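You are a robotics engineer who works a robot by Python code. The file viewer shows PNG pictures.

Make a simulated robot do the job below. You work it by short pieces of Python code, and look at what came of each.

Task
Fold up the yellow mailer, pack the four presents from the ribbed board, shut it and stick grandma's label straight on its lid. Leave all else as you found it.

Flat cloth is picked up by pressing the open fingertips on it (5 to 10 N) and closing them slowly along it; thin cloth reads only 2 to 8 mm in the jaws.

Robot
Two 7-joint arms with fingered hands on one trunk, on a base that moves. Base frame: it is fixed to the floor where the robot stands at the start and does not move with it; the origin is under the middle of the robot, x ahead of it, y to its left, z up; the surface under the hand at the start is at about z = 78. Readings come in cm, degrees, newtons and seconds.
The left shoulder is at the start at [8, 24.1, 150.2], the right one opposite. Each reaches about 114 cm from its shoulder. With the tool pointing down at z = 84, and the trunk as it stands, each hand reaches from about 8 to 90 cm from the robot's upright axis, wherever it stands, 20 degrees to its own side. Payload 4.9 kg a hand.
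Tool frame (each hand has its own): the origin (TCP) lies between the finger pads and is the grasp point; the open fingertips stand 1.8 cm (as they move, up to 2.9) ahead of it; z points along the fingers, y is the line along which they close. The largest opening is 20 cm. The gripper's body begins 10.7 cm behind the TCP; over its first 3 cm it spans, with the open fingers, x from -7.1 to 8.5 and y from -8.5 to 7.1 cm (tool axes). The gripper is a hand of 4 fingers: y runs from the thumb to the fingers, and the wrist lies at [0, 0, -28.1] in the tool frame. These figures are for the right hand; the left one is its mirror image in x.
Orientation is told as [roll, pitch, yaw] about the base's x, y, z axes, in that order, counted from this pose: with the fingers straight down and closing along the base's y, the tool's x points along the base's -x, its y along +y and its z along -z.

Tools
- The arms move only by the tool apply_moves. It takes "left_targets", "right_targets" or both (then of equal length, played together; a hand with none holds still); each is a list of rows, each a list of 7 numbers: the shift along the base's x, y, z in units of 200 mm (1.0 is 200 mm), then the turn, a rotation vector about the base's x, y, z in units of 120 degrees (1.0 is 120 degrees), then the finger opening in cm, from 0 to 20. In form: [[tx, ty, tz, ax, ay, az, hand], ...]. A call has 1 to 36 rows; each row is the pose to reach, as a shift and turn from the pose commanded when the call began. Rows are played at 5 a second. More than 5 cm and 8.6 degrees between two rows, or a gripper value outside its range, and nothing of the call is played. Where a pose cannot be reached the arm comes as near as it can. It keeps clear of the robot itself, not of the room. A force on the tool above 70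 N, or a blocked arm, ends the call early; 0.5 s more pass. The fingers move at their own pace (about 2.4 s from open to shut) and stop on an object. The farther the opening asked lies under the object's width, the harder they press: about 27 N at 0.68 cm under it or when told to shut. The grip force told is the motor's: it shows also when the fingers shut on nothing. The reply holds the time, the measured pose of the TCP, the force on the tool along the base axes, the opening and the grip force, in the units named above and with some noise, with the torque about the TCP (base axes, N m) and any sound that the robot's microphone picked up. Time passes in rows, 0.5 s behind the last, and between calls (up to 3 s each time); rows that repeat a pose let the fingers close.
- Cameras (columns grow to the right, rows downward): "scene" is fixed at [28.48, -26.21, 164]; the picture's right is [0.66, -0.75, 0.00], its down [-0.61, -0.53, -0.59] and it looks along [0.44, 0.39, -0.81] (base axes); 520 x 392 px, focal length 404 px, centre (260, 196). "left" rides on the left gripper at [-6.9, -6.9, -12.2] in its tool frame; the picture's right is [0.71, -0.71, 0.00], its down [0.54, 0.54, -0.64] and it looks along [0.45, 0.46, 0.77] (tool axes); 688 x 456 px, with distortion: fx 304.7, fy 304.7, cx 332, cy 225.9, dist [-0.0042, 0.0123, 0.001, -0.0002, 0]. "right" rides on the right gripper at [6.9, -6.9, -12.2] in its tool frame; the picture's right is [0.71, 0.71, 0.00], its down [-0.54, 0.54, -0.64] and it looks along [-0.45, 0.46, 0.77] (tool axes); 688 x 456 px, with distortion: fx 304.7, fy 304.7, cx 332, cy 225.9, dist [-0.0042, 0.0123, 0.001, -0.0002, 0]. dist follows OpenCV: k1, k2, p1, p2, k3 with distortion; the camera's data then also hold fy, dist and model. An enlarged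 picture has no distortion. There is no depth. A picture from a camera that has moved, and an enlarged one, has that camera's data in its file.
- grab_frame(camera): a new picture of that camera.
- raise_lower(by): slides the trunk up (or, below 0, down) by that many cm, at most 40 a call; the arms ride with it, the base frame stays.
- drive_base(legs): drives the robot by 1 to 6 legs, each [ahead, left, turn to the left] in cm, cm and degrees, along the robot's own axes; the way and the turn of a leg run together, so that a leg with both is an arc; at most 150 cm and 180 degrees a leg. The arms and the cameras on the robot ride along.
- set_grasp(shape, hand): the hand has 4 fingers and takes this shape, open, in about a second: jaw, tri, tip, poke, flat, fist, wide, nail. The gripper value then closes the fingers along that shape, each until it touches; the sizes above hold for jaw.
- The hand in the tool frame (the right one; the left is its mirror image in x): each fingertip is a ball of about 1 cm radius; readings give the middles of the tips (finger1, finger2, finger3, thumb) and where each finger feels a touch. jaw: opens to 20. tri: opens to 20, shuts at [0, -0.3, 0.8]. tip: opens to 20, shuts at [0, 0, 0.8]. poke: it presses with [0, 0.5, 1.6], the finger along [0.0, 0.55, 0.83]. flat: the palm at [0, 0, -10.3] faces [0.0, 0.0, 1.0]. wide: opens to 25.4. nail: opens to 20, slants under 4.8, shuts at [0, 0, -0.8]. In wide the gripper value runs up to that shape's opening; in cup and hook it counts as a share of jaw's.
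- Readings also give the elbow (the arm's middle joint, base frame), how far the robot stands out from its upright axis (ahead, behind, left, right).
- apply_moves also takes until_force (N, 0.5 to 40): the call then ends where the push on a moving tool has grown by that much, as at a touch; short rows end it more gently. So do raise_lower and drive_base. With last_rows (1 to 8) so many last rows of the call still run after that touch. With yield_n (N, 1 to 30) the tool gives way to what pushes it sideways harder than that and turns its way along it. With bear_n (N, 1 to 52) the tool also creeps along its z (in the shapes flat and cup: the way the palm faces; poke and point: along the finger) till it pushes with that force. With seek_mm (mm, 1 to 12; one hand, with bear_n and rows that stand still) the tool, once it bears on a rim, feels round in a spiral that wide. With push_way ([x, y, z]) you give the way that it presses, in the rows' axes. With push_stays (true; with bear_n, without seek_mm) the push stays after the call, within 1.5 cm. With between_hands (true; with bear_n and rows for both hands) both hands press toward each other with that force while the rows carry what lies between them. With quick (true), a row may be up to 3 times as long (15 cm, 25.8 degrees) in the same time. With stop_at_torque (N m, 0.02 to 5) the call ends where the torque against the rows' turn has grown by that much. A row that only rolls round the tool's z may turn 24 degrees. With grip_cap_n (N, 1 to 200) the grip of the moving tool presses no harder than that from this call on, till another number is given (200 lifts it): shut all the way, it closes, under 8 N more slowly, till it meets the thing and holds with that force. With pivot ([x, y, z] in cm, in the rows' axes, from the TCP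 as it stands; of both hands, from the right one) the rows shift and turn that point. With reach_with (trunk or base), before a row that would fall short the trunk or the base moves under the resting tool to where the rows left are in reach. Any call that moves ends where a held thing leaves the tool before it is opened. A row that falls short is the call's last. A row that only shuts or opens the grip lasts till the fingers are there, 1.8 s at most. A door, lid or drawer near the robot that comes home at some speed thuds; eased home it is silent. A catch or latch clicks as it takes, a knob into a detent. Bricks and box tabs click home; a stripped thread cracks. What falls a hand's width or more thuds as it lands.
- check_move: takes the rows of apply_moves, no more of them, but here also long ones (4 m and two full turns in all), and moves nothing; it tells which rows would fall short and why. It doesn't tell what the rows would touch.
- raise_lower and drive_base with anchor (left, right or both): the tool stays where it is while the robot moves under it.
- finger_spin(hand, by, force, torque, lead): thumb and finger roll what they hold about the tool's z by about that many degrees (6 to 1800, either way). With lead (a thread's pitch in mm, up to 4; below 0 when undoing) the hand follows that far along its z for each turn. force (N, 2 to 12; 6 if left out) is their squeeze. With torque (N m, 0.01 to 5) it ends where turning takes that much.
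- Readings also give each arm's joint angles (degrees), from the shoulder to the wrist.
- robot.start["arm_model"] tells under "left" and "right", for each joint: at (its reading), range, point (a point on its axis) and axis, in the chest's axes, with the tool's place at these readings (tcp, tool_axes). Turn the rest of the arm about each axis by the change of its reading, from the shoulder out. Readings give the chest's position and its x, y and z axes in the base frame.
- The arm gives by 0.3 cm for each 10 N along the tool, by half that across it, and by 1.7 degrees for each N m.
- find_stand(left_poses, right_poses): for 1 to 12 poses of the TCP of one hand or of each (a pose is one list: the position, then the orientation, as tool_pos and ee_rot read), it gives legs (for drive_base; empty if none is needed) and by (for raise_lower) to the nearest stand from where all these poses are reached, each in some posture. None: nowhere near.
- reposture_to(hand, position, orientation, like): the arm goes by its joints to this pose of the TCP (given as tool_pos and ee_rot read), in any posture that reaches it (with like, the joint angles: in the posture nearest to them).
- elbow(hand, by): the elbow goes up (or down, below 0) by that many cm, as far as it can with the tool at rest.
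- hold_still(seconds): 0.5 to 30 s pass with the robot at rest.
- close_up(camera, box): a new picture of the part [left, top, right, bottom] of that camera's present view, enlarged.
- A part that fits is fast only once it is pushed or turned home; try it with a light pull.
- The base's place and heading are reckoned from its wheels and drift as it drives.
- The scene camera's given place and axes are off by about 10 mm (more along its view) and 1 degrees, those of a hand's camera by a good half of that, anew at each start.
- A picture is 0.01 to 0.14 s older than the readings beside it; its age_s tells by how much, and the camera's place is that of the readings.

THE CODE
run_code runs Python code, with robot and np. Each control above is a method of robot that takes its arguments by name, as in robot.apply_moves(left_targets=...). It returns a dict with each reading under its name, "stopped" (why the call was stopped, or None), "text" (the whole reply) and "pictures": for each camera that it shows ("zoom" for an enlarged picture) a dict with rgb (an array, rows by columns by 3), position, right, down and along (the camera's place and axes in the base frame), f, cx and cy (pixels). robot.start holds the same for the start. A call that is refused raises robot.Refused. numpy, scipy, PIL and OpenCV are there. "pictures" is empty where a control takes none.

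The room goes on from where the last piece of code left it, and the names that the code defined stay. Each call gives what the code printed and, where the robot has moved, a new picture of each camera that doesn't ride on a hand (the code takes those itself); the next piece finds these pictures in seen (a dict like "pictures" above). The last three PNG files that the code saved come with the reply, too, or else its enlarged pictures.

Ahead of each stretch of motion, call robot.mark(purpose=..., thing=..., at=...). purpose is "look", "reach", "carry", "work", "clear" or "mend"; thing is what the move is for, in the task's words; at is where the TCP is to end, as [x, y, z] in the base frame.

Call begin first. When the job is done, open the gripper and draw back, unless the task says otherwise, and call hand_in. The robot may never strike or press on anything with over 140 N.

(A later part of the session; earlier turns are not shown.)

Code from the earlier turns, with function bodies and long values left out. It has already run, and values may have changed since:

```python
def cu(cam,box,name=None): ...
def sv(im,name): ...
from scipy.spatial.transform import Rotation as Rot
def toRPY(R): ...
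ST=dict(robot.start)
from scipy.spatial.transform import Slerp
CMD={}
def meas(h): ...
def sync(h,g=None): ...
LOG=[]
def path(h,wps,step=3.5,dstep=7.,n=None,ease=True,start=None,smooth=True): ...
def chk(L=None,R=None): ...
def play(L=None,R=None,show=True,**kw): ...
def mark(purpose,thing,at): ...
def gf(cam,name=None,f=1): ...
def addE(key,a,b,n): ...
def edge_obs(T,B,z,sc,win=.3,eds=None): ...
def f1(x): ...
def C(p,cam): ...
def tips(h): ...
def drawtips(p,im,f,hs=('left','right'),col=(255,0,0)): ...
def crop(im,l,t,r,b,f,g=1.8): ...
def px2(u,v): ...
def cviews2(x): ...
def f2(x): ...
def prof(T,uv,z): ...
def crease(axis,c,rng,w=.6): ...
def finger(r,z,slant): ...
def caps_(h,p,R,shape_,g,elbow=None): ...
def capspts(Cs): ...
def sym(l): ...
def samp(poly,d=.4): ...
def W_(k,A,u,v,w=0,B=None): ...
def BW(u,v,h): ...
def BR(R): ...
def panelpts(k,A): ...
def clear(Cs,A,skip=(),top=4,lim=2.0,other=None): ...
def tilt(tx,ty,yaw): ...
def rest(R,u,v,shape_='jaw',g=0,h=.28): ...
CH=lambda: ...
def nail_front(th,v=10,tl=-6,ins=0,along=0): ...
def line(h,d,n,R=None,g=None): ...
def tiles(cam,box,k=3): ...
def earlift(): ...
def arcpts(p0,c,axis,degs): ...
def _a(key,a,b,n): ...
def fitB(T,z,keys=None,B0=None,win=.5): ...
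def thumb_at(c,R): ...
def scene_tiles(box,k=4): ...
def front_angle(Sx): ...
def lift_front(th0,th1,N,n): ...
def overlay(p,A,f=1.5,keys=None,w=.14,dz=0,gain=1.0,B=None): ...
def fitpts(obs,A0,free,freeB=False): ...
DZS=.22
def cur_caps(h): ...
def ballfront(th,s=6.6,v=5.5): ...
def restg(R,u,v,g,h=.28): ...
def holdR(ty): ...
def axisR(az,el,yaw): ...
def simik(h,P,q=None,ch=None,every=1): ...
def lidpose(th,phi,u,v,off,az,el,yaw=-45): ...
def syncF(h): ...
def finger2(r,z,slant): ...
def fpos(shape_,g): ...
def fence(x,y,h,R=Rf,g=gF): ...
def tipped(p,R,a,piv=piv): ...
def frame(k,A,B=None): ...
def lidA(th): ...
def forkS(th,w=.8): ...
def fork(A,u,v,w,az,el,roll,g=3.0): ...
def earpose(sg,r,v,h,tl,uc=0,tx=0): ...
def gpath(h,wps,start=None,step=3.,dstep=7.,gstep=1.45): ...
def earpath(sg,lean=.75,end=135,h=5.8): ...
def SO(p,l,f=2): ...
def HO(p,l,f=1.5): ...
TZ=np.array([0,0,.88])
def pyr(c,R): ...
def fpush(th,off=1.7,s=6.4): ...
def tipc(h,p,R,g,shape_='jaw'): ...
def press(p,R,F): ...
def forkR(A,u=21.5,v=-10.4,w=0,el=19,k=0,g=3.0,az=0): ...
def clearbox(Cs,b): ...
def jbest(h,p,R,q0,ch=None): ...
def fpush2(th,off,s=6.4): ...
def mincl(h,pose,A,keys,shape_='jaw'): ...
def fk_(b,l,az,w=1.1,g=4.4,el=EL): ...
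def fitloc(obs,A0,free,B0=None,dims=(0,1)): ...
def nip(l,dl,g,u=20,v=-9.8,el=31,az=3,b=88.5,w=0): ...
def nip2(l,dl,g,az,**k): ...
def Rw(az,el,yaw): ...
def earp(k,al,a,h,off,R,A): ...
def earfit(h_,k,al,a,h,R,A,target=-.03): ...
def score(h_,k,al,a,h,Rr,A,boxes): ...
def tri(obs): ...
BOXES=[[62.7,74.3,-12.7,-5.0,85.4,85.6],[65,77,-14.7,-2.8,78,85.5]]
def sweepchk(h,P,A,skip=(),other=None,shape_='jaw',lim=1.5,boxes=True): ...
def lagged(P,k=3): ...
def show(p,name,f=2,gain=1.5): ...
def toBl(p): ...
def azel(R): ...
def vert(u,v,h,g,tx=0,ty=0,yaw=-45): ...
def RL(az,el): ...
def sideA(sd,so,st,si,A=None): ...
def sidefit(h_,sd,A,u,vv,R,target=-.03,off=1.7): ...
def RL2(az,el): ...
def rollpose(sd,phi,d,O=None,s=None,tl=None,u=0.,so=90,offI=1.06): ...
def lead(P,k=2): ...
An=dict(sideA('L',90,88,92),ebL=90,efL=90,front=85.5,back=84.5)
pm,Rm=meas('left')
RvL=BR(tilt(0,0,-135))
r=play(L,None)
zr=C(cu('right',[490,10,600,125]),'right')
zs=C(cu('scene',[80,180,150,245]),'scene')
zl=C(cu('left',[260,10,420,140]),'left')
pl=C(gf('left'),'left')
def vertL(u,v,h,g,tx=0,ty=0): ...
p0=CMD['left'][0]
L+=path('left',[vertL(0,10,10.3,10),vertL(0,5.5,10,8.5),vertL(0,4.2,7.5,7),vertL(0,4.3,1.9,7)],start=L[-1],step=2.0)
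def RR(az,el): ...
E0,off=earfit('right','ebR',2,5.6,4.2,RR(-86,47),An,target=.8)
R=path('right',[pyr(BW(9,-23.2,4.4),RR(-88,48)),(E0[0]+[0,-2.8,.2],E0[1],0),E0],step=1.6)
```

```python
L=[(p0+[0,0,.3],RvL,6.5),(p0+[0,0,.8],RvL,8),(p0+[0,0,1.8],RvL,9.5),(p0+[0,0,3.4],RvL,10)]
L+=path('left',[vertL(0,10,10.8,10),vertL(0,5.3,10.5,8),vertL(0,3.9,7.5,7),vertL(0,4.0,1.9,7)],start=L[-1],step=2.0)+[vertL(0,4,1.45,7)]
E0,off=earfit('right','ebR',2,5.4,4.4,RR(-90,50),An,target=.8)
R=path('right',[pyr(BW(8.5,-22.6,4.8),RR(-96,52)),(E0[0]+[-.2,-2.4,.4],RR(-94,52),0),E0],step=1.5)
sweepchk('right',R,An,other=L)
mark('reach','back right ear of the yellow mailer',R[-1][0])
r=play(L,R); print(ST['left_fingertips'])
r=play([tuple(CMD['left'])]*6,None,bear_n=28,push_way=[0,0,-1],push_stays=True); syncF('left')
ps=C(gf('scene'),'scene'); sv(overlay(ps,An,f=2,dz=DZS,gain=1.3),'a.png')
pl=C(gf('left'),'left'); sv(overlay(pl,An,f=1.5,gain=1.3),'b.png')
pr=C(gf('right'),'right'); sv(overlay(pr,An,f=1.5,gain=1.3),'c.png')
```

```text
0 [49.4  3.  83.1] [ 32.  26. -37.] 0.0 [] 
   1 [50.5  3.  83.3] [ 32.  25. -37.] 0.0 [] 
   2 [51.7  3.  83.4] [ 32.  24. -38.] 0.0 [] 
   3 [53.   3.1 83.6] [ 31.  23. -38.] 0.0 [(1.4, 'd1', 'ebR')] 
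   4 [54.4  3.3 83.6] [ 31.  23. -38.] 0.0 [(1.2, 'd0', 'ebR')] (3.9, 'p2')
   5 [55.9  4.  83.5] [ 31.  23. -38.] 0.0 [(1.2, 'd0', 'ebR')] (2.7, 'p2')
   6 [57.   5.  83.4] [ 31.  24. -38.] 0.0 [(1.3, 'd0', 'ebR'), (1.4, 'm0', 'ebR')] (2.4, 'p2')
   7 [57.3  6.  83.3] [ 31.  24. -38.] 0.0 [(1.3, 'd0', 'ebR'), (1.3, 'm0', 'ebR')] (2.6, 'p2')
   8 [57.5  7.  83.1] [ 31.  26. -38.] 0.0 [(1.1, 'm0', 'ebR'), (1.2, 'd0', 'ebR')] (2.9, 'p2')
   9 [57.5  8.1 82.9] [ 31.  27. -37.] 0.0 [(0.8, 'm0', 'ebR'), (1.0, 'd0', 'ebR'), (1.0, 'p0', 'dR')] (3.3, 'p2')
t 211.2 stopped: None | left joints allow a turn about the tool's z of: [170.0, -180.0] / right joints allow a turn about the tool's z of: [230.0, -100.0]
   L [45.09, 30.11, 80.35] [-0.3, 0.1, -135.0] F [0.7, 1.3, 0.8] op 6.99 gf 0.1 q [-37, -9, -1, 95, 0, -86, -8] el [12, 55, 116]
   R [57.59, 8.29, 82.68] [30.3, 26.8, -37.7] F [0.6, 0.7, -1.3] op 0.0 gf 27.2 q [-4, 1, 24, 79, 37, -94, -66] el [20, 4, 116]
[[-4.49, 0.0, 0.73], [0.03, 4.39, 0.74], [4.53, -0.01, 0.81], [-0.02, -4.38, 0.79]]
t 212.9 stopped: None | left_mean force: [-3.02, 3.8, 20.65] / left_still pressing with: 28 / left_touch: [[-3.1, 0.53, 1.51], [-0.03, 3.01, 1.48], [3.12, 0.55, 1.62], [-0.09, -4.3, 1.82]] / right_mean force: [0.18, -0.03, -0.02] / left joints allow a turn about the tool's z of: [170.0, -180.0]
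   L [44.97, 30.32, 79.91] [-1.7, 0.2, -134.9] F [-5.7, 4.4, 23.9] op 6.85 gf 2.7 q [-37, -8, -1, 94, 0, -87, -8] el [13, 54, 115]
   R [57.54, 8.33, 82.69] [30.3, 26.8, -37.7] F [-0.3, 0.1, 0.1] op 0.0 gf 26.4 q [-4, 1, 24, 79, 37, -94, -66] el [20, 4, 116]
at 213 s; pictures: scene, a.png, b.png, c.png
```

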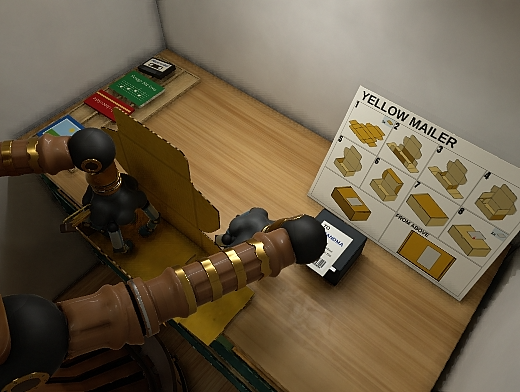

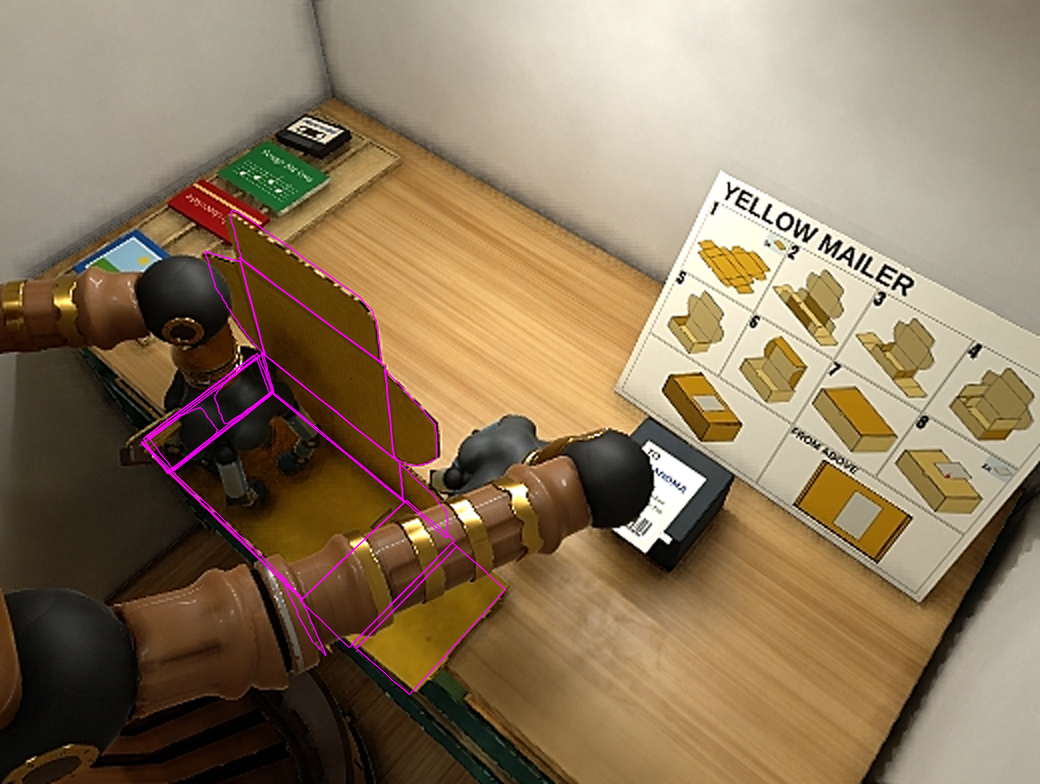

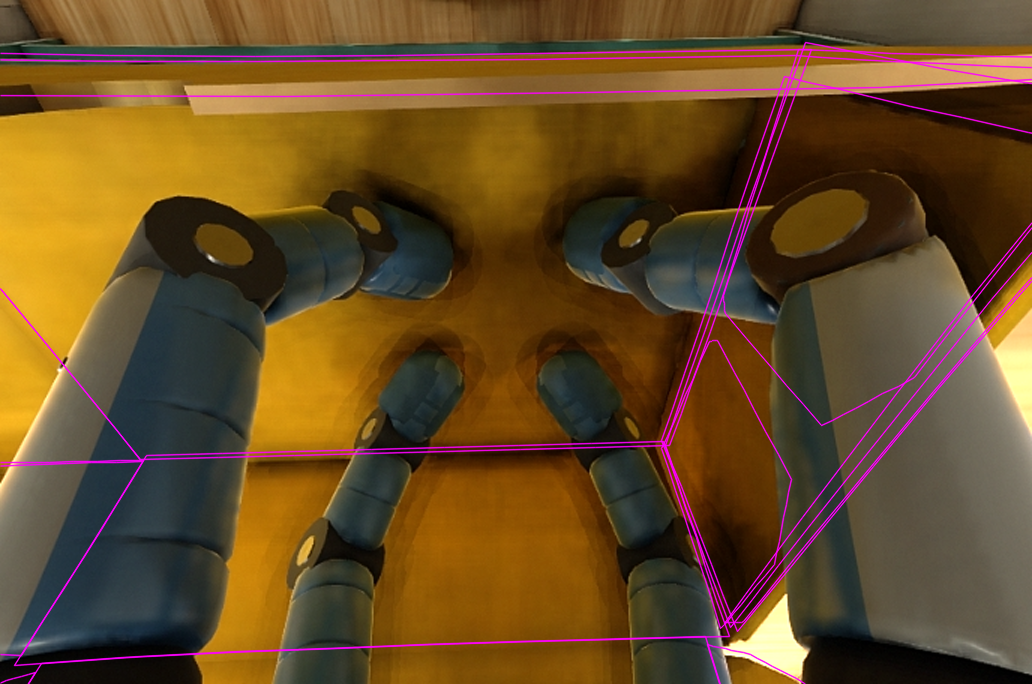

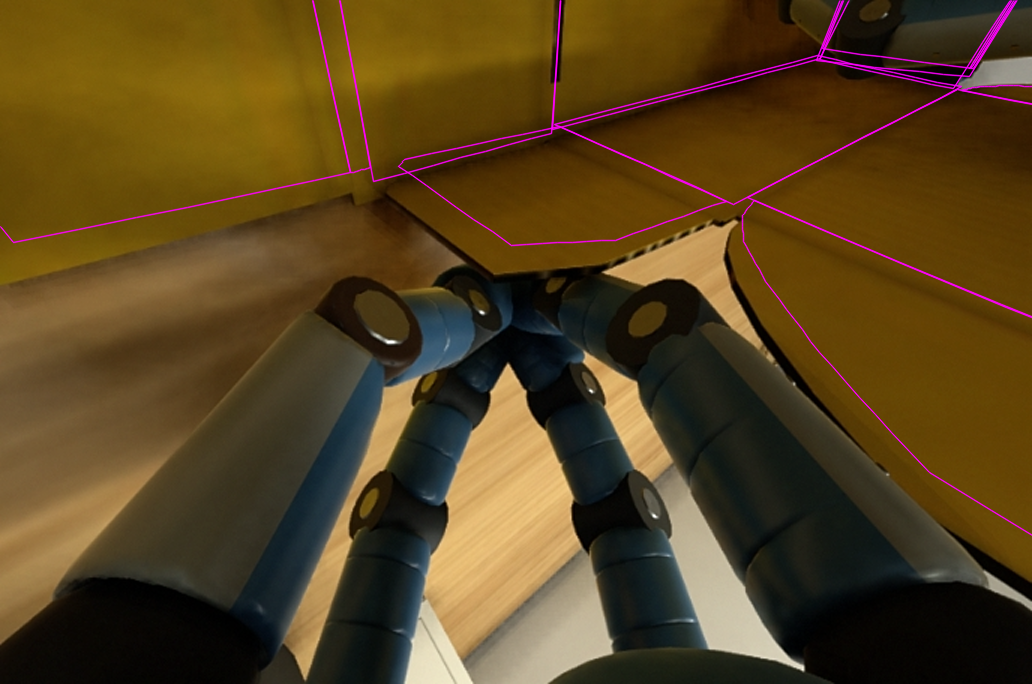

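```python
ob2=HO(pr,[((354,204),'soR',(8.05,-20.14,.14)),((386,195),'ebR',(8.6,-19.49,.14)),((495,274),'ebR',(13.9,-19.49,.14)),((551,81),'floor',(5.83,-11.92,.14)),((716,219),'back',(15.6,-12.02,.14))])
x=fitloc(ob2,An,['back','ebR'])
zs=C(cu('scene',[170,270,270,355]),'scene'); sv(overlay(zs,An,f=2,dz=DZS,gain=1.3),'a.png')
zs2=C(cu('scene',[50,95,230,250]),'scene'); sv(overlay(zs2,An,f=2,dz=DZS,gain=1.6),'b.png')
```

```text
{'back': np.float64(85.5), 'ebR': np.float64(-0.0)} [ 0.49 -0.59] res 0.14
at 213 s; pictures: a.png, b.png
```

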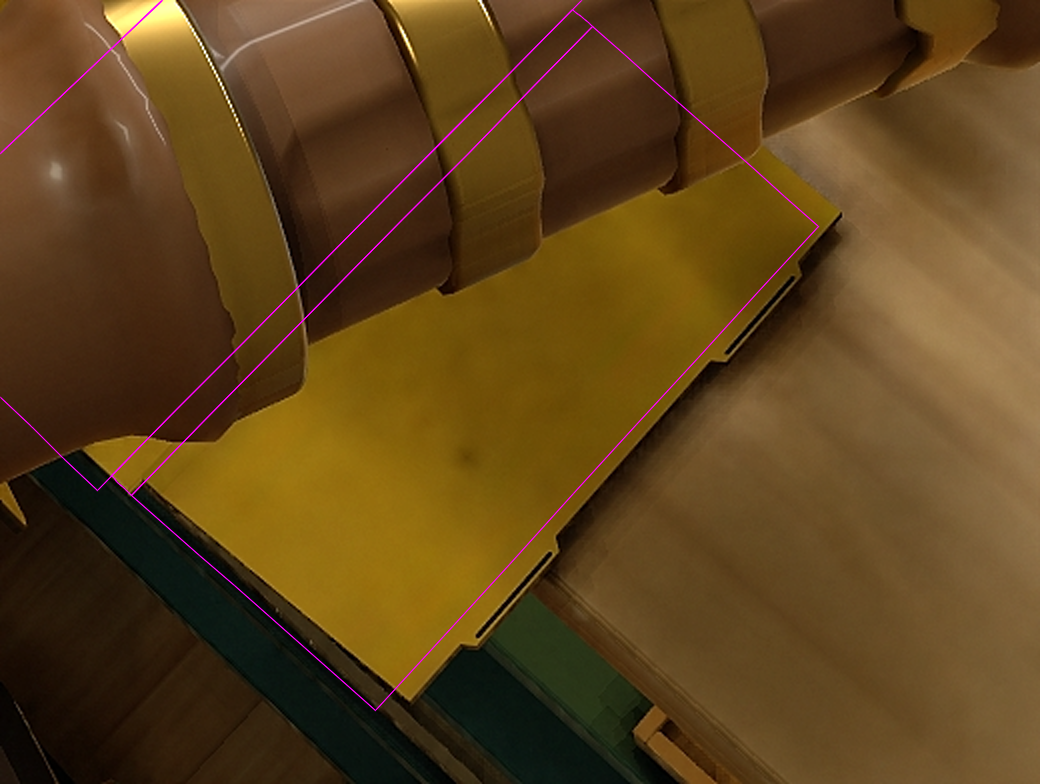

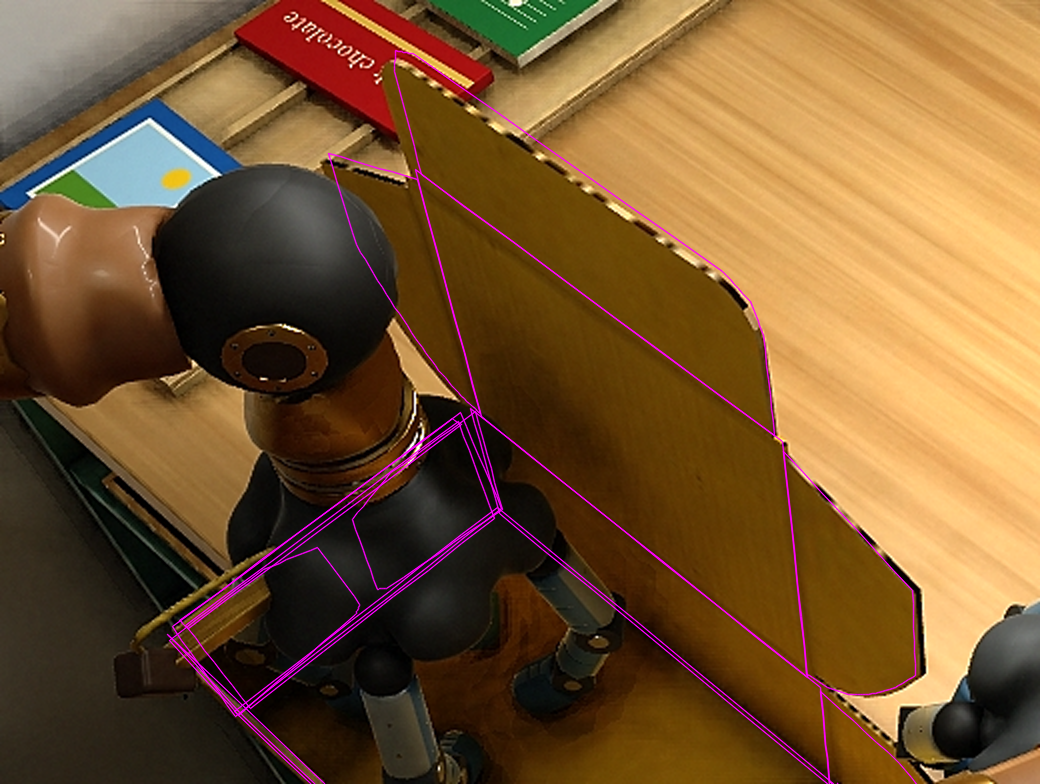

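```python
BL=np.array([45.25,25.9,1.2]); An=dict(An,back=85.5,ebR=0)
hold=[(meas('left')[0],meas('left')[1],7)]
W=[]
for al,a,h,az,el,b in ((10,5.6,4.0,-90,48,88),(26,5.5,3.8,-91,47,89),(46,5.3,3.6,-97,45,89),(70,5.1,3.4,-106,45,88)):
    A_=dict(An,back=b); s,off=earfit('right','ebR',al,a,h,RR(az,el),A_); W.append(s); Cs=caps_('right',s[0],s[1],'jaw',0)
    print(al,round(off,2),toBl(s[0]+s[1]@TZ).round(1),clear(Cs,dict(A_,ebR=al),skip=('ebR',),top=3,lim=2),min(clearbox(Cs,b_) for b_ in BOXES))
R=path('right',W,step=1.5)
mark('work','back right ear of the yellow mailer',R[-1][0])
r=play(None,R)
A_=dict(An,ebR=70,back=88)
ps=C(gf('scene'),'scene'); sv(overlay(ps,A_,f=2,dz=DZS,gain=1.3),'a.png')
pr=C(gf('right'),'right'); sv(overlay(pr,A_,f=1.5,gain=1.3),'c.png')
```

```text
10 2.94 [ 10.  -18.    4.1] [] (3.3, 'p2')
26 2.61 [  7.9 -18.1   4. ] [] (4.8, 'p2')
46 2.29 [  5.8 -17.3   3.8] [(1.6, 'p1', 'dR'), (1.7, 'm1', 'dR'), (1.9, 'd3', 'soR')] (7.3, 'k2')
70 1.93 [  3.9 -15.6   3.7] [(1.2, 'p1', 'dR'), (1.3, 'm1', 'dR'), (1.7, 'd3', 'soR')] (10.8, 'k2')
t 215.0 stopped: None | left_still pressing with: 28 / left_touch: [[-3.6, 0.53, 1.73], [0.02, 3.41, 1.61], [3.69, 0.51, 1.62], [-0.04, -4.5, 1.87]] / right_touch: [[3.63, 0.31, -0.36], -, -, -] / right joints allow a turn about the tool's z of: [250.0, -100.0]
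   L [45.09, 30.2, 79.94] [-1.0, 0.2, -135.1] F [-3.4, 5.3, 27.7] op 6.99 gf 0.4 q [-37, -8, -1, 94, 0, -87, -8] el [13, 54, 115]
   R [49.3, 9.95, 82.16] [41.0, 20.2, -36.3] F [0.7, -1.2, 0.1] op 0.0 gf 26.5 q [-3, -15, 20, 90, 51, -82, -73] el [8, 3, 116]
at 215 s; pictures: scene, a.png, c.png
```

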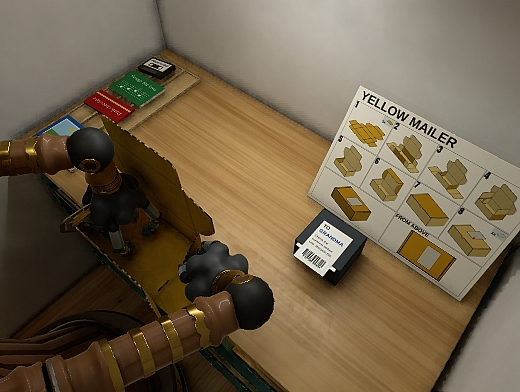

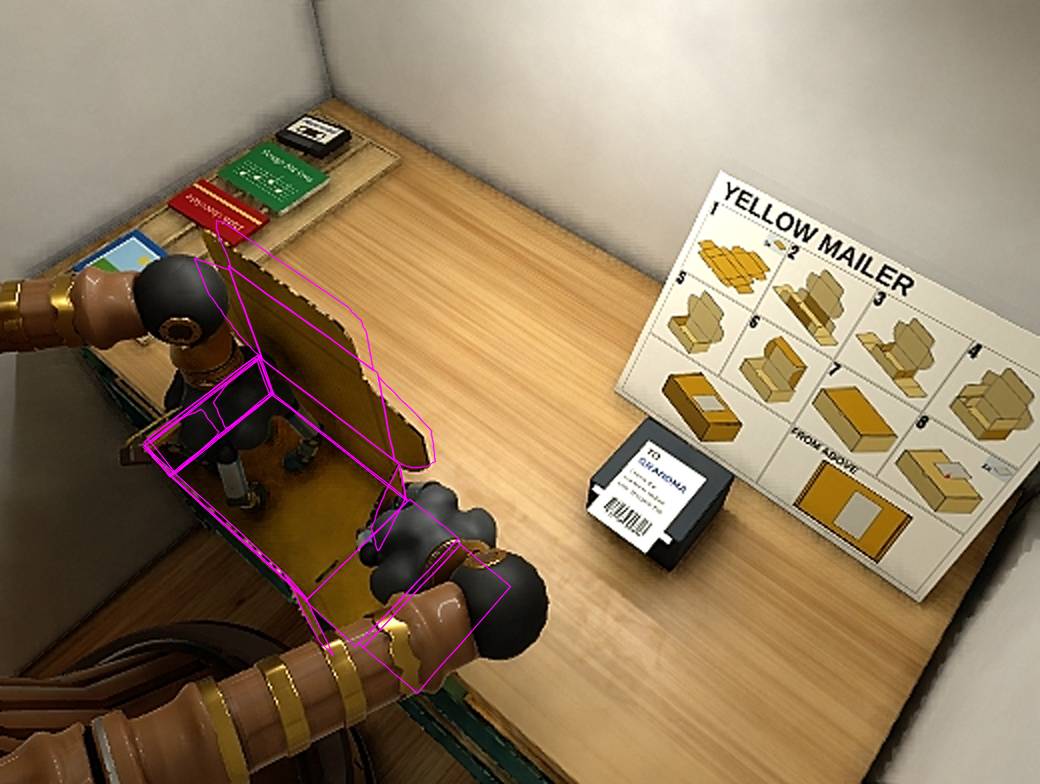

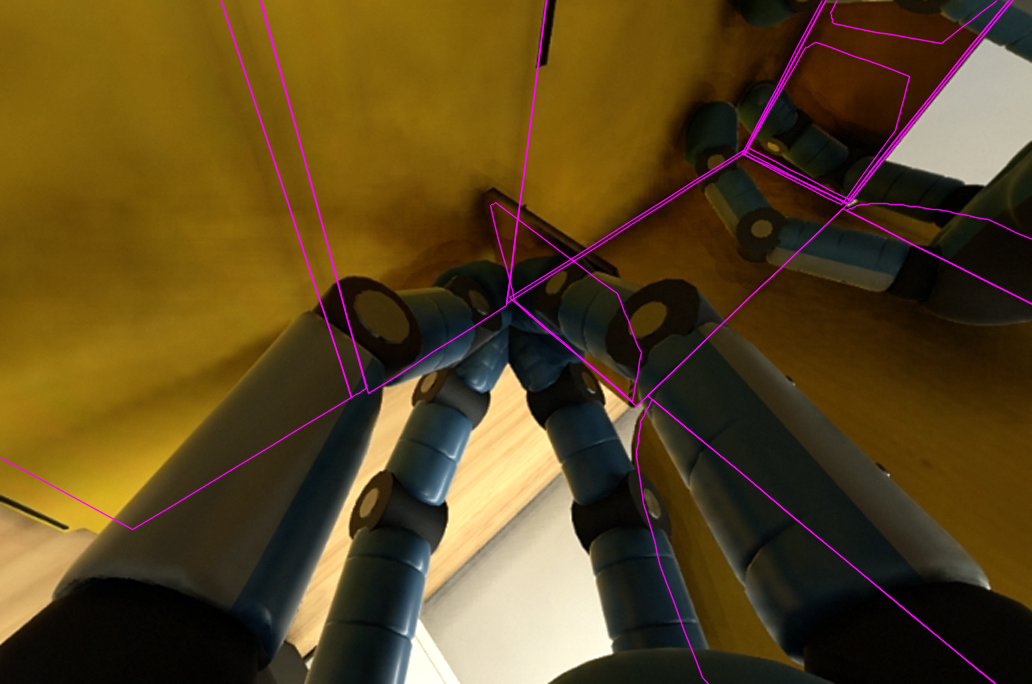

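```python
BL=np.array([45.15,25.9,.6])
Web=[]
for al,a,h,az,el,b in ((90,4.8,3.4,-112,47,90),(112,5.3,3.3,-114,48,88),(134,6.1,3.2,-114,48,86)):
    A_=dict(An,back=b); s,off=earfit('right','ebR',al,a,h,RR(az,el),A_); Web.append(s); Cs=caps_('right',s[0],s[1],'jaw',0)
    print(al,round(off,2),toBl(s[0]+s[1]@TZ).round(1),clear(Cs,dict(A_,ebR=al),skip=('ebR',),top=3,lim=2,other=caps_('left',*hold[0][:2],'jaw',7)))
R=path('right',Web,step=1.5); R+=[R[-1]]*3
R+=path('right',[Web[1],(Web[0][0]+[0,-.6,0],Web[0][1],0),pyr(BW(1.5,-18.5,4.2),RR(-108,46))],start=R[-1],step=1.8)
mark('work','back right ear of the yellow mailer',R[-1][0])
r=play(None,R)
A_=dict(An,ebR=90,back=86)
ps=C(gf('scene'),'scene'); sv(overlay(ps,A_,f=2,dz=DZS,gain=1.3),'a.png')
pr=C(gf('right'),'right'); sv(overlay(pr,A_,f=1.5,gain=1.3),'c.png')
zr=C(cu('right',[290,60,490,240]),'right'); sv(overlay(zr,A_,f=1.5,gain=1.5),'b.png')
```

```text
90 1.75 [  3.1 -13.8   3.6] [(1.6, 'd3', 'soR'), (1.7, 'p1', 'dR'), (1.8, 'm1', 'dR')]
112 1.82 [  2.4 -11.7   3.7] [(1.7, 'd3', 'floor'), (1.7, 'd3', 'soR'), (2.0, 'd3', 'table')]
134 1.89 [ 2.5 -9.1  3.7] [(1.8, 'd3', 'floor'), (5.8, 'd1', 'other:p1')]
t 218.8 stopped: None | left_still pressing with: 28 / left_touch: [[-3.62, 0.55, 1.71], [0.07, 3.37, 1.62], [3.72, 0.61, 1.64], [-0.11, -4.46, 1.74]] / right joints allow a turn about the tool's z of: [260.0, -100.0]
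   L [45.09, 30.2, 79.94] [-1.0, 0.2, -135.1] F [-2.9, 5.1, 27.7] op 6.99 gf 0.5 q [-37, -8, -1, 94, 0, -87, -8] el [13, 55, 115]
   R [46.64, 6.78, 82.73] [40.8, 18.3, -37.5] F [0.0, -0.1, 0.7] op 0.0 gf 27.4 q [-2, -19, 23, 93, 52, -83, -75] el [5, 3, 117]
at 219 s; pictures: scene, a.png, c.png, b.png
```

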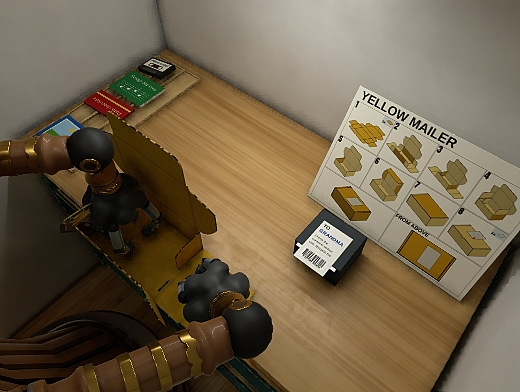

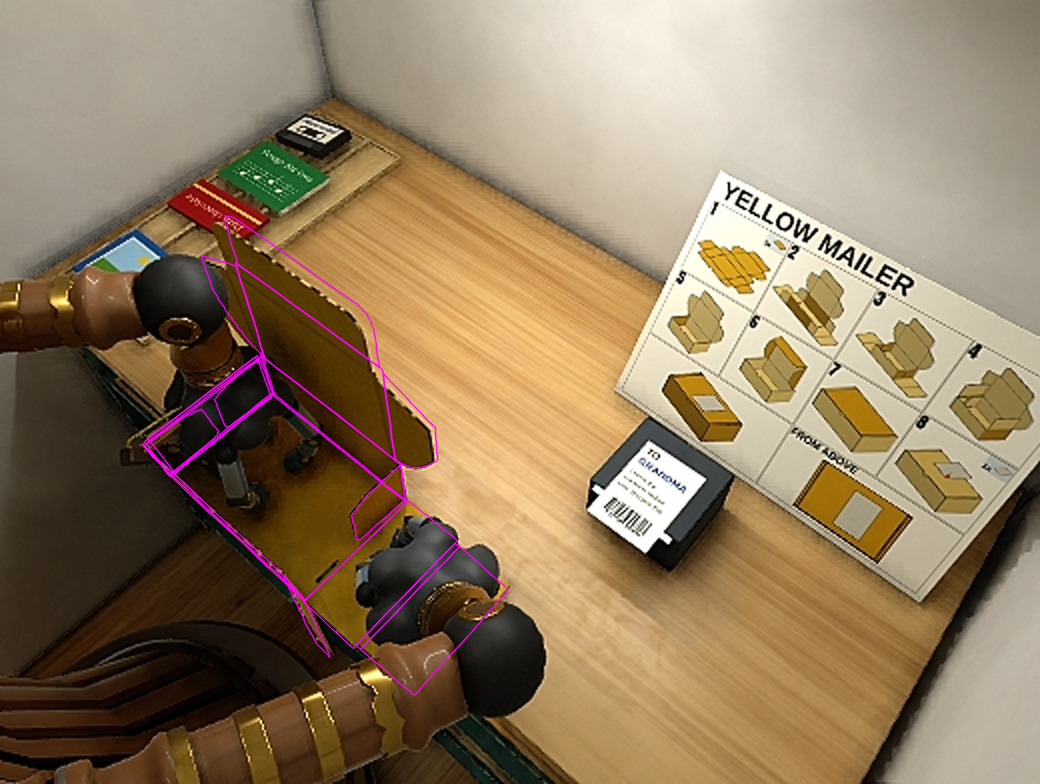

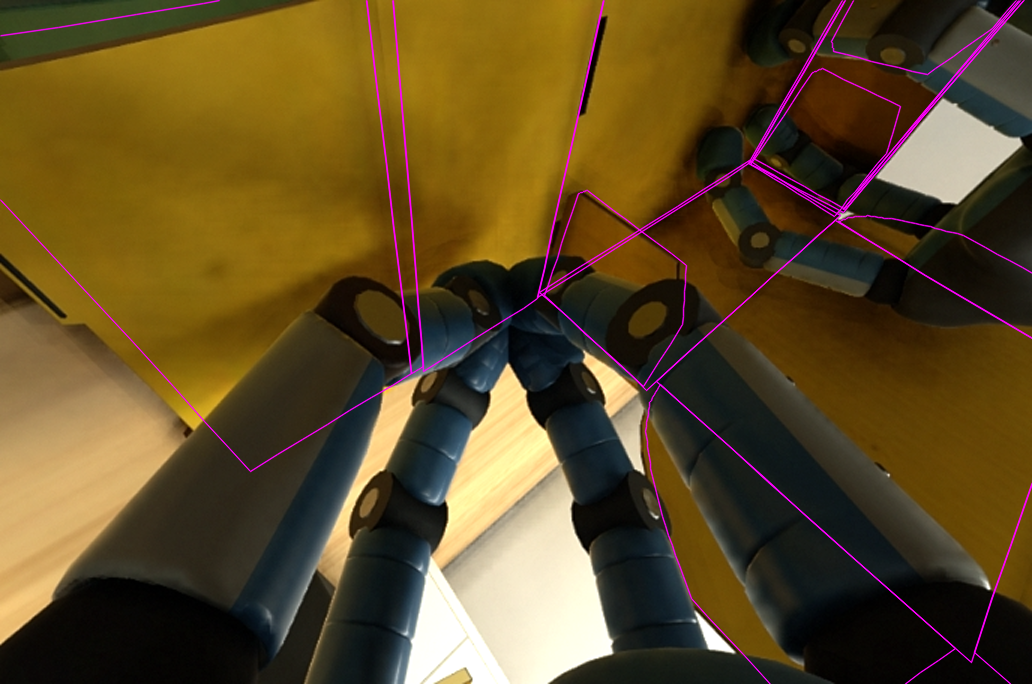

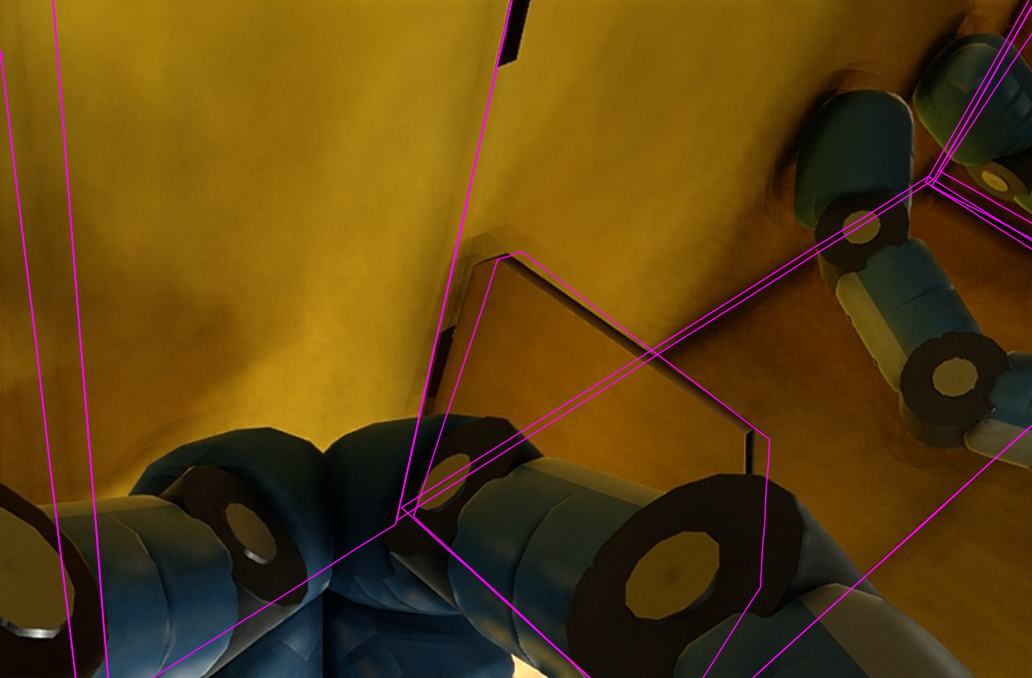

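```python
An=dict(An,ebR=90,back=87.5,front=85.5); BL=np.array([45.2,25.85,.7])
E0,off=earfit('right','efR',-19,5.9,3.3,RR(-118,45),An,target=.8)
W=[]
for al,a,h,az,el,f in ((-8,5.8,3.2,-114,45,88),(10,5.7,3.2,-108,45,90),(28,5.5,3.2,-104,45,91),(48,5.3,3.3,-100,45,91),(70,5,3.7,-95,45,90)):
    s,off=earfit('right','efR',al,a,h,RR(az,el),dict(An,front=f)); W.append(s)
Ra=path('right',[pyr(BW(-2.5,-22,4),RR(-110,46)),pyr(BW(-9.5,-23,3.7),RR(-114,45)),pyr(BW(-13.8,-20.8,3.4),RR(-118,45)),E0],step=2.4)
sweepchk('right',Ra,An,other=hold)
R=Ra+path('right',W,start=E0,step=1.6); o=simik('right',R,every=4); c=chk(None,R)
if 'every row is in reach' in c['text']:
    mark('work','front right ear of the yellow mailer',R[-1][0])
    r=play(None,R)
    A_=dict(An,efR=70,front=90)
    pr=C(gf('right'),'right'); sv(overlay(pr,A_,f=1.5,gain=1.3),'c.png')
    ps=C(gf('scene'),'scene'); sv(overlay(ps,A_,f=2,dz=DZS,gain=1.3),'a.png')
```

```text
0 [45.6  5.4 82.9] [ 41.  18. -38.] 0.0 [] 
   1 [44.3  4.1 82.8] [ 41.  18. -38.] 0.0 [] 
   2 [42.8  3.2 82.7] [ 41.  17. -38.] 0.0 [] 
   3 [40.8  2.7 82.6] [ 42.  16. -38.] 0.0 [] 
   4 [38.5  2.4 82.5] [ 42.  16. -38.] 0.0 [] 
   5 [36.1  2.2 82.4] [ 43.  15. -38.] 0.0 [] 
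   6 [33.6  2.6 82.3] [ 43.  14. -39.] 0.0 [] 
   7 [31.6  3.8 82.2] [ 44.  12. -39.] 0.0 [] 
   8 [31.4  5.2 82. ] [ 44.  12. -39.] 0.0 [(1.4, 'd1', 'efR')] 
   9 [31.4  6.9 81.9] [ 44.  12. -39.] 0.0 [(1.2, 'd2', 'efR'), (1.3, 'd1', 'efR'), (1.3, 'm1', 'efR')] 
   10 [31.4  8.8 81.7] [ 44.  12. -39.] 0.0 [(0.8, 'm2', 'efR'), (0.9, 'd2', 'efR')] 
   0 [45.6  5.4 82.9] [ -2 -19  24  94  52 -84 -76] 0.0 [  4.   3. 117.]
   4 [38.5  2.4 82.5] [  1 -26  27  97  57 -83 -84] 0.0 [ -2.   3. 118.]
   8 [31.4  5.2 82. ] [  6 -37  21 101  60 -75 -91] 0.0 [ -9.   6. 122.]
   12 [33.4  7.9 81.9] [  6 -35  18 101  58 -75 -86] 0.0 [ -8.   6. 121.]
   16 [38.9  7.6 82.1] [  1 -24  21  96  53 -86 -77] 0.0 [ -0.   4. 118.]
   19 [41.5  9.7 82.6] [ -1 -19  19  94  50 -90 -71] 0.0 [  3.   3. 117.]
check: every row is in reach
right fingertips at the last pose, as now bent (base frame): [[40.9, 10.8, 82.1], [42.2, 10.8, 82.2], [42.2, 9.9, 81.3], [41.0, 9.9, 81.3]]
t 223.3 stopped: None | left_still pressing with: 28 / left_touch: [[-3.63, 0.53, 1.63], [0.03, 3.42, 1.54], [3.7, 0.53, 1.66], [-0.09, -4.43, 1.83]] / right joints allow a turn about the tool's z of: [250.0, -110.0]
   L [45.07, 30.22, 79.94] [-0.9, 0.2, -135.0] F [-2.0, 3.5, 28.6] op 6.99 gf 0.2 q [-37, -8, -1, 94, 0, -86, -8] el [13, 55, 115]
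   R [41.54, 9.86, 82.29] [37.4, 27.1, -35.1] F [0.5, -1.3, 0.8] op 0.0 gf 27.2 q [-2, -20, 21, 94, 50, -89, -70] el [3, 3, 117]
at 223 s; pictures: scene, c.png, a.png
```

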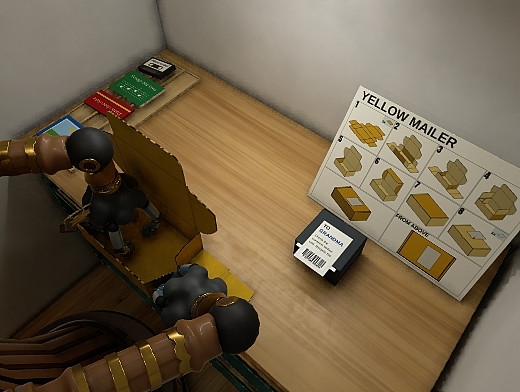

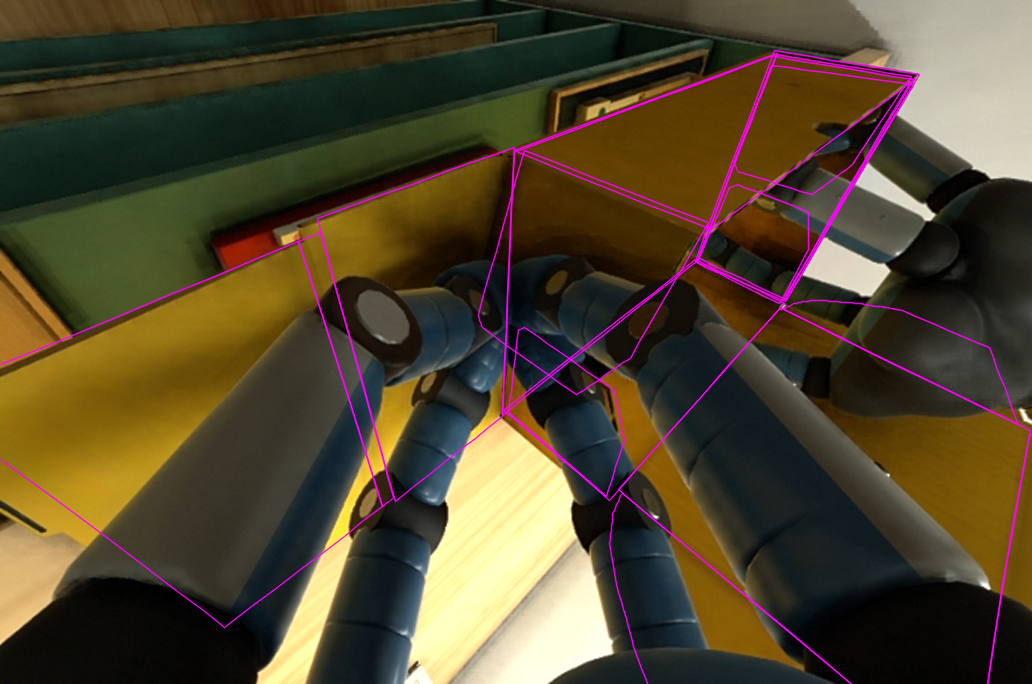

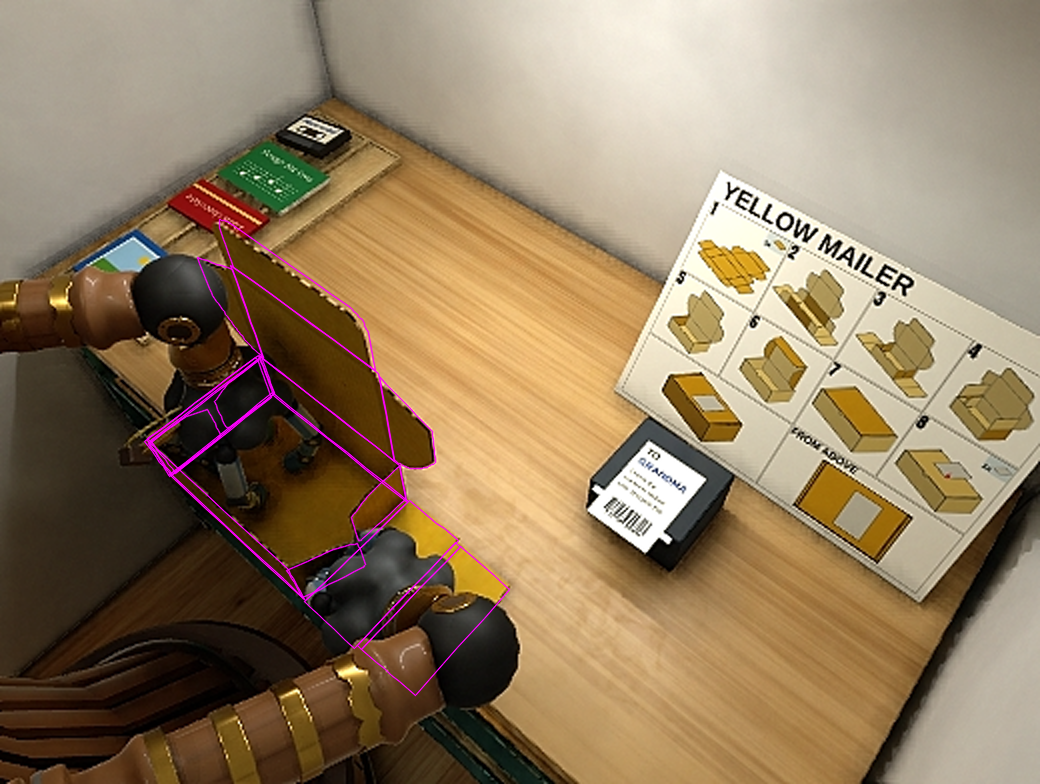

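```python
Wef=[earfit('right','efR',al,a,h,RR(az,el),dict(An,front=f))[0] for al,a,h,az,el,f in ((90,4.7,4.5,-92,45,90),(112,4.9,4.8,-88,45,88),(133,5.4,4.9,-85,44,86))]
R=path('right',Wef,step=1.4); R+=[R[-1]]*3
R+=path('right',[Wef[1],(Wef[0][0]+[0,-.7,0],Wef[0][1],0),pyr(BW(-4.5,-18.5,4.6),RR(-98,44)),pyr(BW(-7.5,-24,4.6),RR(-108,42))],start=R[-1],step=2.0)
mark('work','front right ear of the yellow mailer',R[-1][0])
r=play(None,R)
A_=dict(An,efR=88,front=85)
pr=C(gf('right'),'right'); sv(overlay(pr,A_,f=1.5,gain=1.3),'c.png'); prA=pr
zs=C(cu('scene',[120,210,270,330]),'scene'); sv(overlay(zs,A_,f=2,dz=DZS,gain=1.5),'a.png')
```

```text
t 227.5 stopped: None | left_still pressing with: 28 / left_touch: [[-3.64, 0.51, 1.78], [0.0, 3.57, 1.55], [3.7, 0.48, 1.64], [-0.09, -4.38, 1.82]] / right joints allow a turn about the tool's z of: [270.0, -90.0]
   L [45.08, 30.21, 79.95] [-0.9, 0.2, -135.0] F [-3.8, 3.3, 28.7] op 6.99 gf 0.4 q [-37, -8, -1, 94, 0, -86, -8] el [13, 55, 115]
   R [37.9, 1.08, 83.1] [44.5, 19.9, -36.2] F [0.7, -0.4, -0.6] op 0.0 gf 26.6 q [2, -24, 30, 94, 58, -90, -86] el [0, 3, 118]
at 228 s; pictures: scene, c.png, a.png
```

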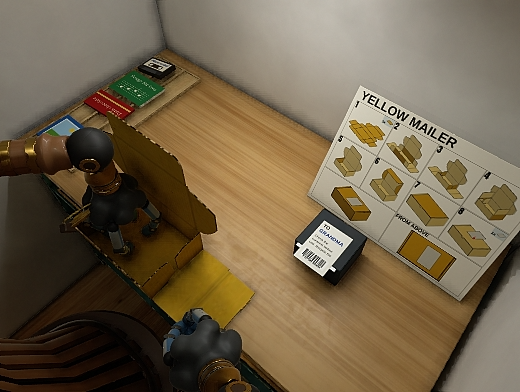

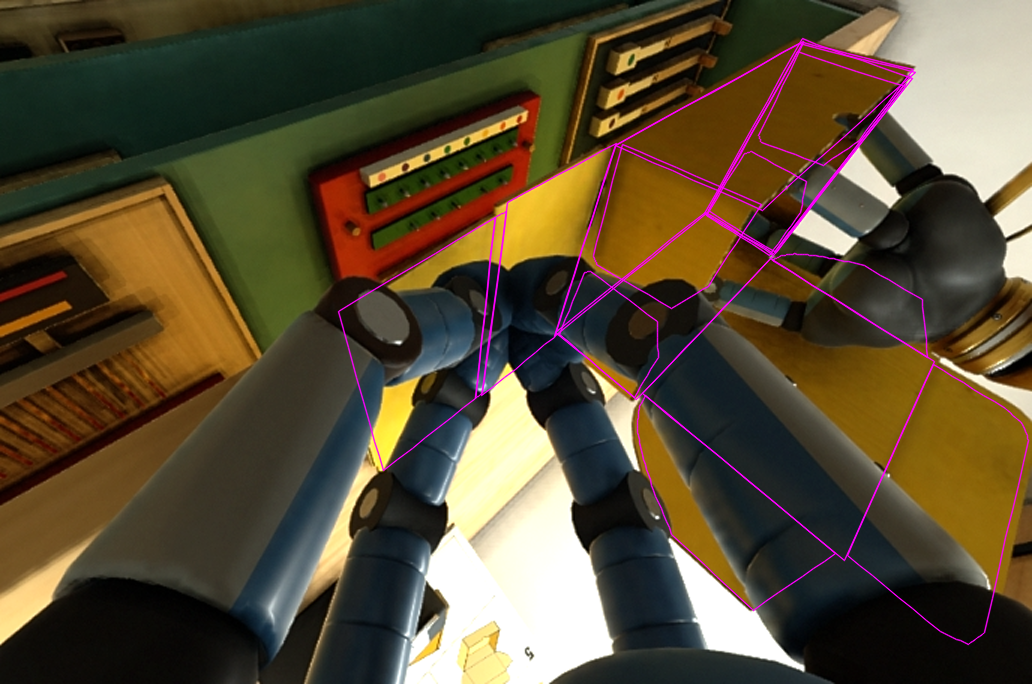

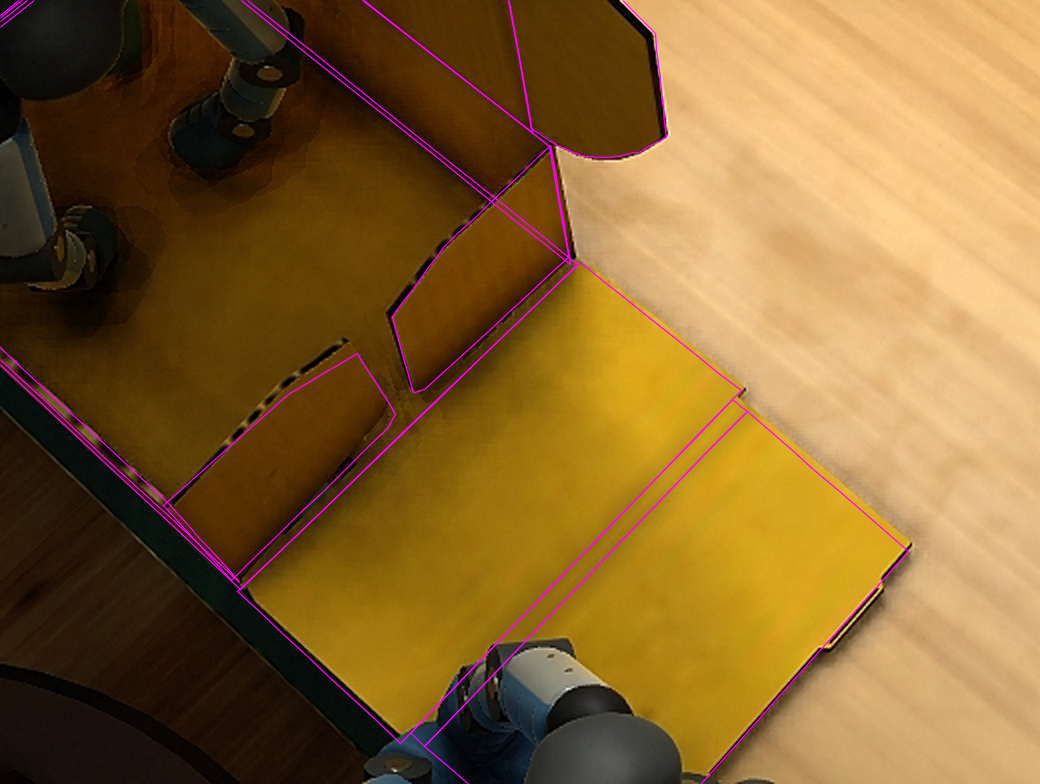

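```python
An=dict(An,efR=92,front=85); BL=np.array([45.25,25.85,.8]); sync('right')
def RR2(az,el): return Rw(az,el,az+45)
SR=[(0,0,0,-6.2,26.6,-146,16),(6,6,6,-6.2,26.6,-144,16),(22,7,7,-5.7,26.6,-136,20),(45,7,7,-3.7,26.4,-122,28),(70,7,7,-1.3,26.2,-106,36),(89,8,8,0,26.1,-92,42)]
WL=[]
for so,st,si,u,vv,az,el in SR:
    A_=sideA('R',so,st,si); s,off=sidefit('right','R',A_,u,vv,RR2(az,el),target=.3 if so==0 else -.03); WL.append(s); Cs=caps_('right',s[0],s[1],'jaw',0)
    P_,R_,N_=capspts(Cs); low=P_[:,2]-R_<78.1
    print(so,round(off,2),(s[0]+s[1]@TZ).round(1),np.round(toRPY(s[1])),clear(Cs,A_,top=3,lim=8,skip=('table',)),'xmax below top',(P_[low,0]+R_[low]).max().round(1) if low.any() else None)
sl=Slerp([0,1],Rot.from_matrix([CMD['right'][1],WL[0][1]]))
Pa=(WL[0][0]+[-4.6,.6,5.5],sl(.55).as_matrix(),0); Pb=(WL[0][0]+[-4.4,-.5,.3],sl(.97).as_matrix(),0)
Ra=path('right',[Pa,Pb,WL[0]],step=2.0)
sweepchk('right',Ra,An,skip=('table',),lim=2); Rr_=path('right',WL[1:],start=WL[0],step=2.0); o=simik('right',Ra+Rr_,every=3); c=chk(None,Ra+Rr_); print(len(Ra),len(Rr_))
```

```text
0 3.78 [39.4 -0.8 74.5] [ 68.  43. -71.] [(0.3, 'm1', 'siR'), (0.4, 'd1', 'siR'), (0.7, 'm0', 'siR')] xmax below top 41.0
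6 2.8 [39.4 -1.4 78.3] [ 68.  43. -69.] [(-0.0, 'd0', 'siR'), (0.3, 'm0', 'siR'), (0.5, 'd1', 'siR')] xmax below top 41.1
22 2.89 [39.9 -0.8 82.6] [ 63.  42. -64.] [(-0.0, 'd0', 'siR'), (-0.0, 'm0', 'siR'), (1.3, 'd1', 'siR')] xmax below top None
45 2.28 [41.9  2.7 87.9] [ 53.  39. -56.] [(-0.0, 'd0', 'siR'), (-0.0, 'm0', 'siR'), (0.9, 'd1', 'siR')] xmax below top None
70 1.8 [44.2  8.4 91.4] [ 44.  35. -46.] [(-0.0, 'd0', 'siR'), (0.3, 'd1', 'siR'), (0.9, 'd3', 'siR')] xmax below top None
89 1.49 [45.4 13.4 92.3] [ 38.  32. -35.] [(-0.0, 'd0', 'siR'), (0.0, 'd1', 'siR'), (0.6, 'd3', 'siR')] xmax below top None
   0 [37.   0.8 82.9] [ 47.  21. -39.] 0.0 [] 
   1 [36.1  0.5 82.6] [ 49.  23. -42.] 0.0 [] 
   2 [35.3  0.1 82.1] [ 52.  25. -46.] 0.0 [] 
   3 [34.6 -0.2 81.4] [ 55.  27. -50.] 0.0 [] 
   4 [34.2 -0.6 80.6] [ 58.  30. -54.] 0.0 [] 
   5 [34.1 -1.  79.4] [ 60.  33. -58.] 0.0 [(1.9, 'd2', 'siR')] 
   6 [34.2 -1.4 77.5] [ 63.  36. -62.] 0.0 [(1.7, 'd1', 'siR')] 
   7 [34.2 -1.7 75.8] [ 65.  39. -66.] 0.0 [] 
   8 [34.3 -1.8 75. ] [ 67.  42. -70.] 0.0 [] 
   9 [35.2 -1.7 74.8] [ 68.  42. -70.] 0.0 [(2.0, 'd1', 'siR')] 
   10 [36.9 -1.6 74.7] [ 68.  43. -70.] 0.0 [(0.9, 'd1', 'siR'), (0.9, 'm1', 'siR'), (1.8, 'd0', 'siR')] 
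   11 [38.7 -1.3 74.7] [ 68.  43. -71.] 0.0 [(0.3, 'm1', 'siR'), (0.4, 'd1', 'siR'), (0.7, 'm0', 'siR')] 
   0 [37.   0.8 82.9] [  4 -24  30  92  60 -90 -86] 0.0 [ -1.   3. 118.]
   3 [34.6 -0.2 81.4] [ 10 -25  32  84  70 -87 -88] 0.0 [ -2.   5. 118.]
   6 [34.2 -1.4 77.5] [ 16 -21  35  67  80 -86 -92] 0.0 [  1.   6. 117.]
   9 [35.2 -1.7 74.8] [ 19 -16  37  54  85 -85 -95] 0.0 [  5.   5. 116.]
   12 [38.7 -1.6 76. ] [ 20 -16  33  57  87 -83 -91] 0.0 [  5.   6. 116.]
   15 [38.9 -1.8 80.3] [ 19 -20  30  70  85 -84 -82] 0.0 [  2.   7. 117.]
   18 [40.  -0.4 85.2] [ 15 -23  29  85  78 -86 -72] 0.0 [ -0.   6. 118.]
   21 [42.   3.1 89.3] [ 10 -23  26  96  69 -90 -62] 0.0 [ -0.   5. 118.]
   24 [43.9  7.4 91.9] [  4 -21  22 103  61 -94 -57] 0.0 [  2.   4. 117.]
   27 [45.1 11.4 92.8] [ -1 -18  19 105  54 -98 -55] 0.0 [  4.   3. 116.]
   28 [45.4 12.8 92.8] [  -3  -17   18  105   52 -100  -55] 0.0 [  5.   3. 116.]
check: every row is in reach
right fingertips at the last pose, as now bent (base frame): [[44.8, 14.0, 92.6], [46.0, 13.9, 92.6], [46.1, 13.0, 91.6], [44.7, 13.0, 91.8]]
12 17
at 228 s; pictures: scene
```

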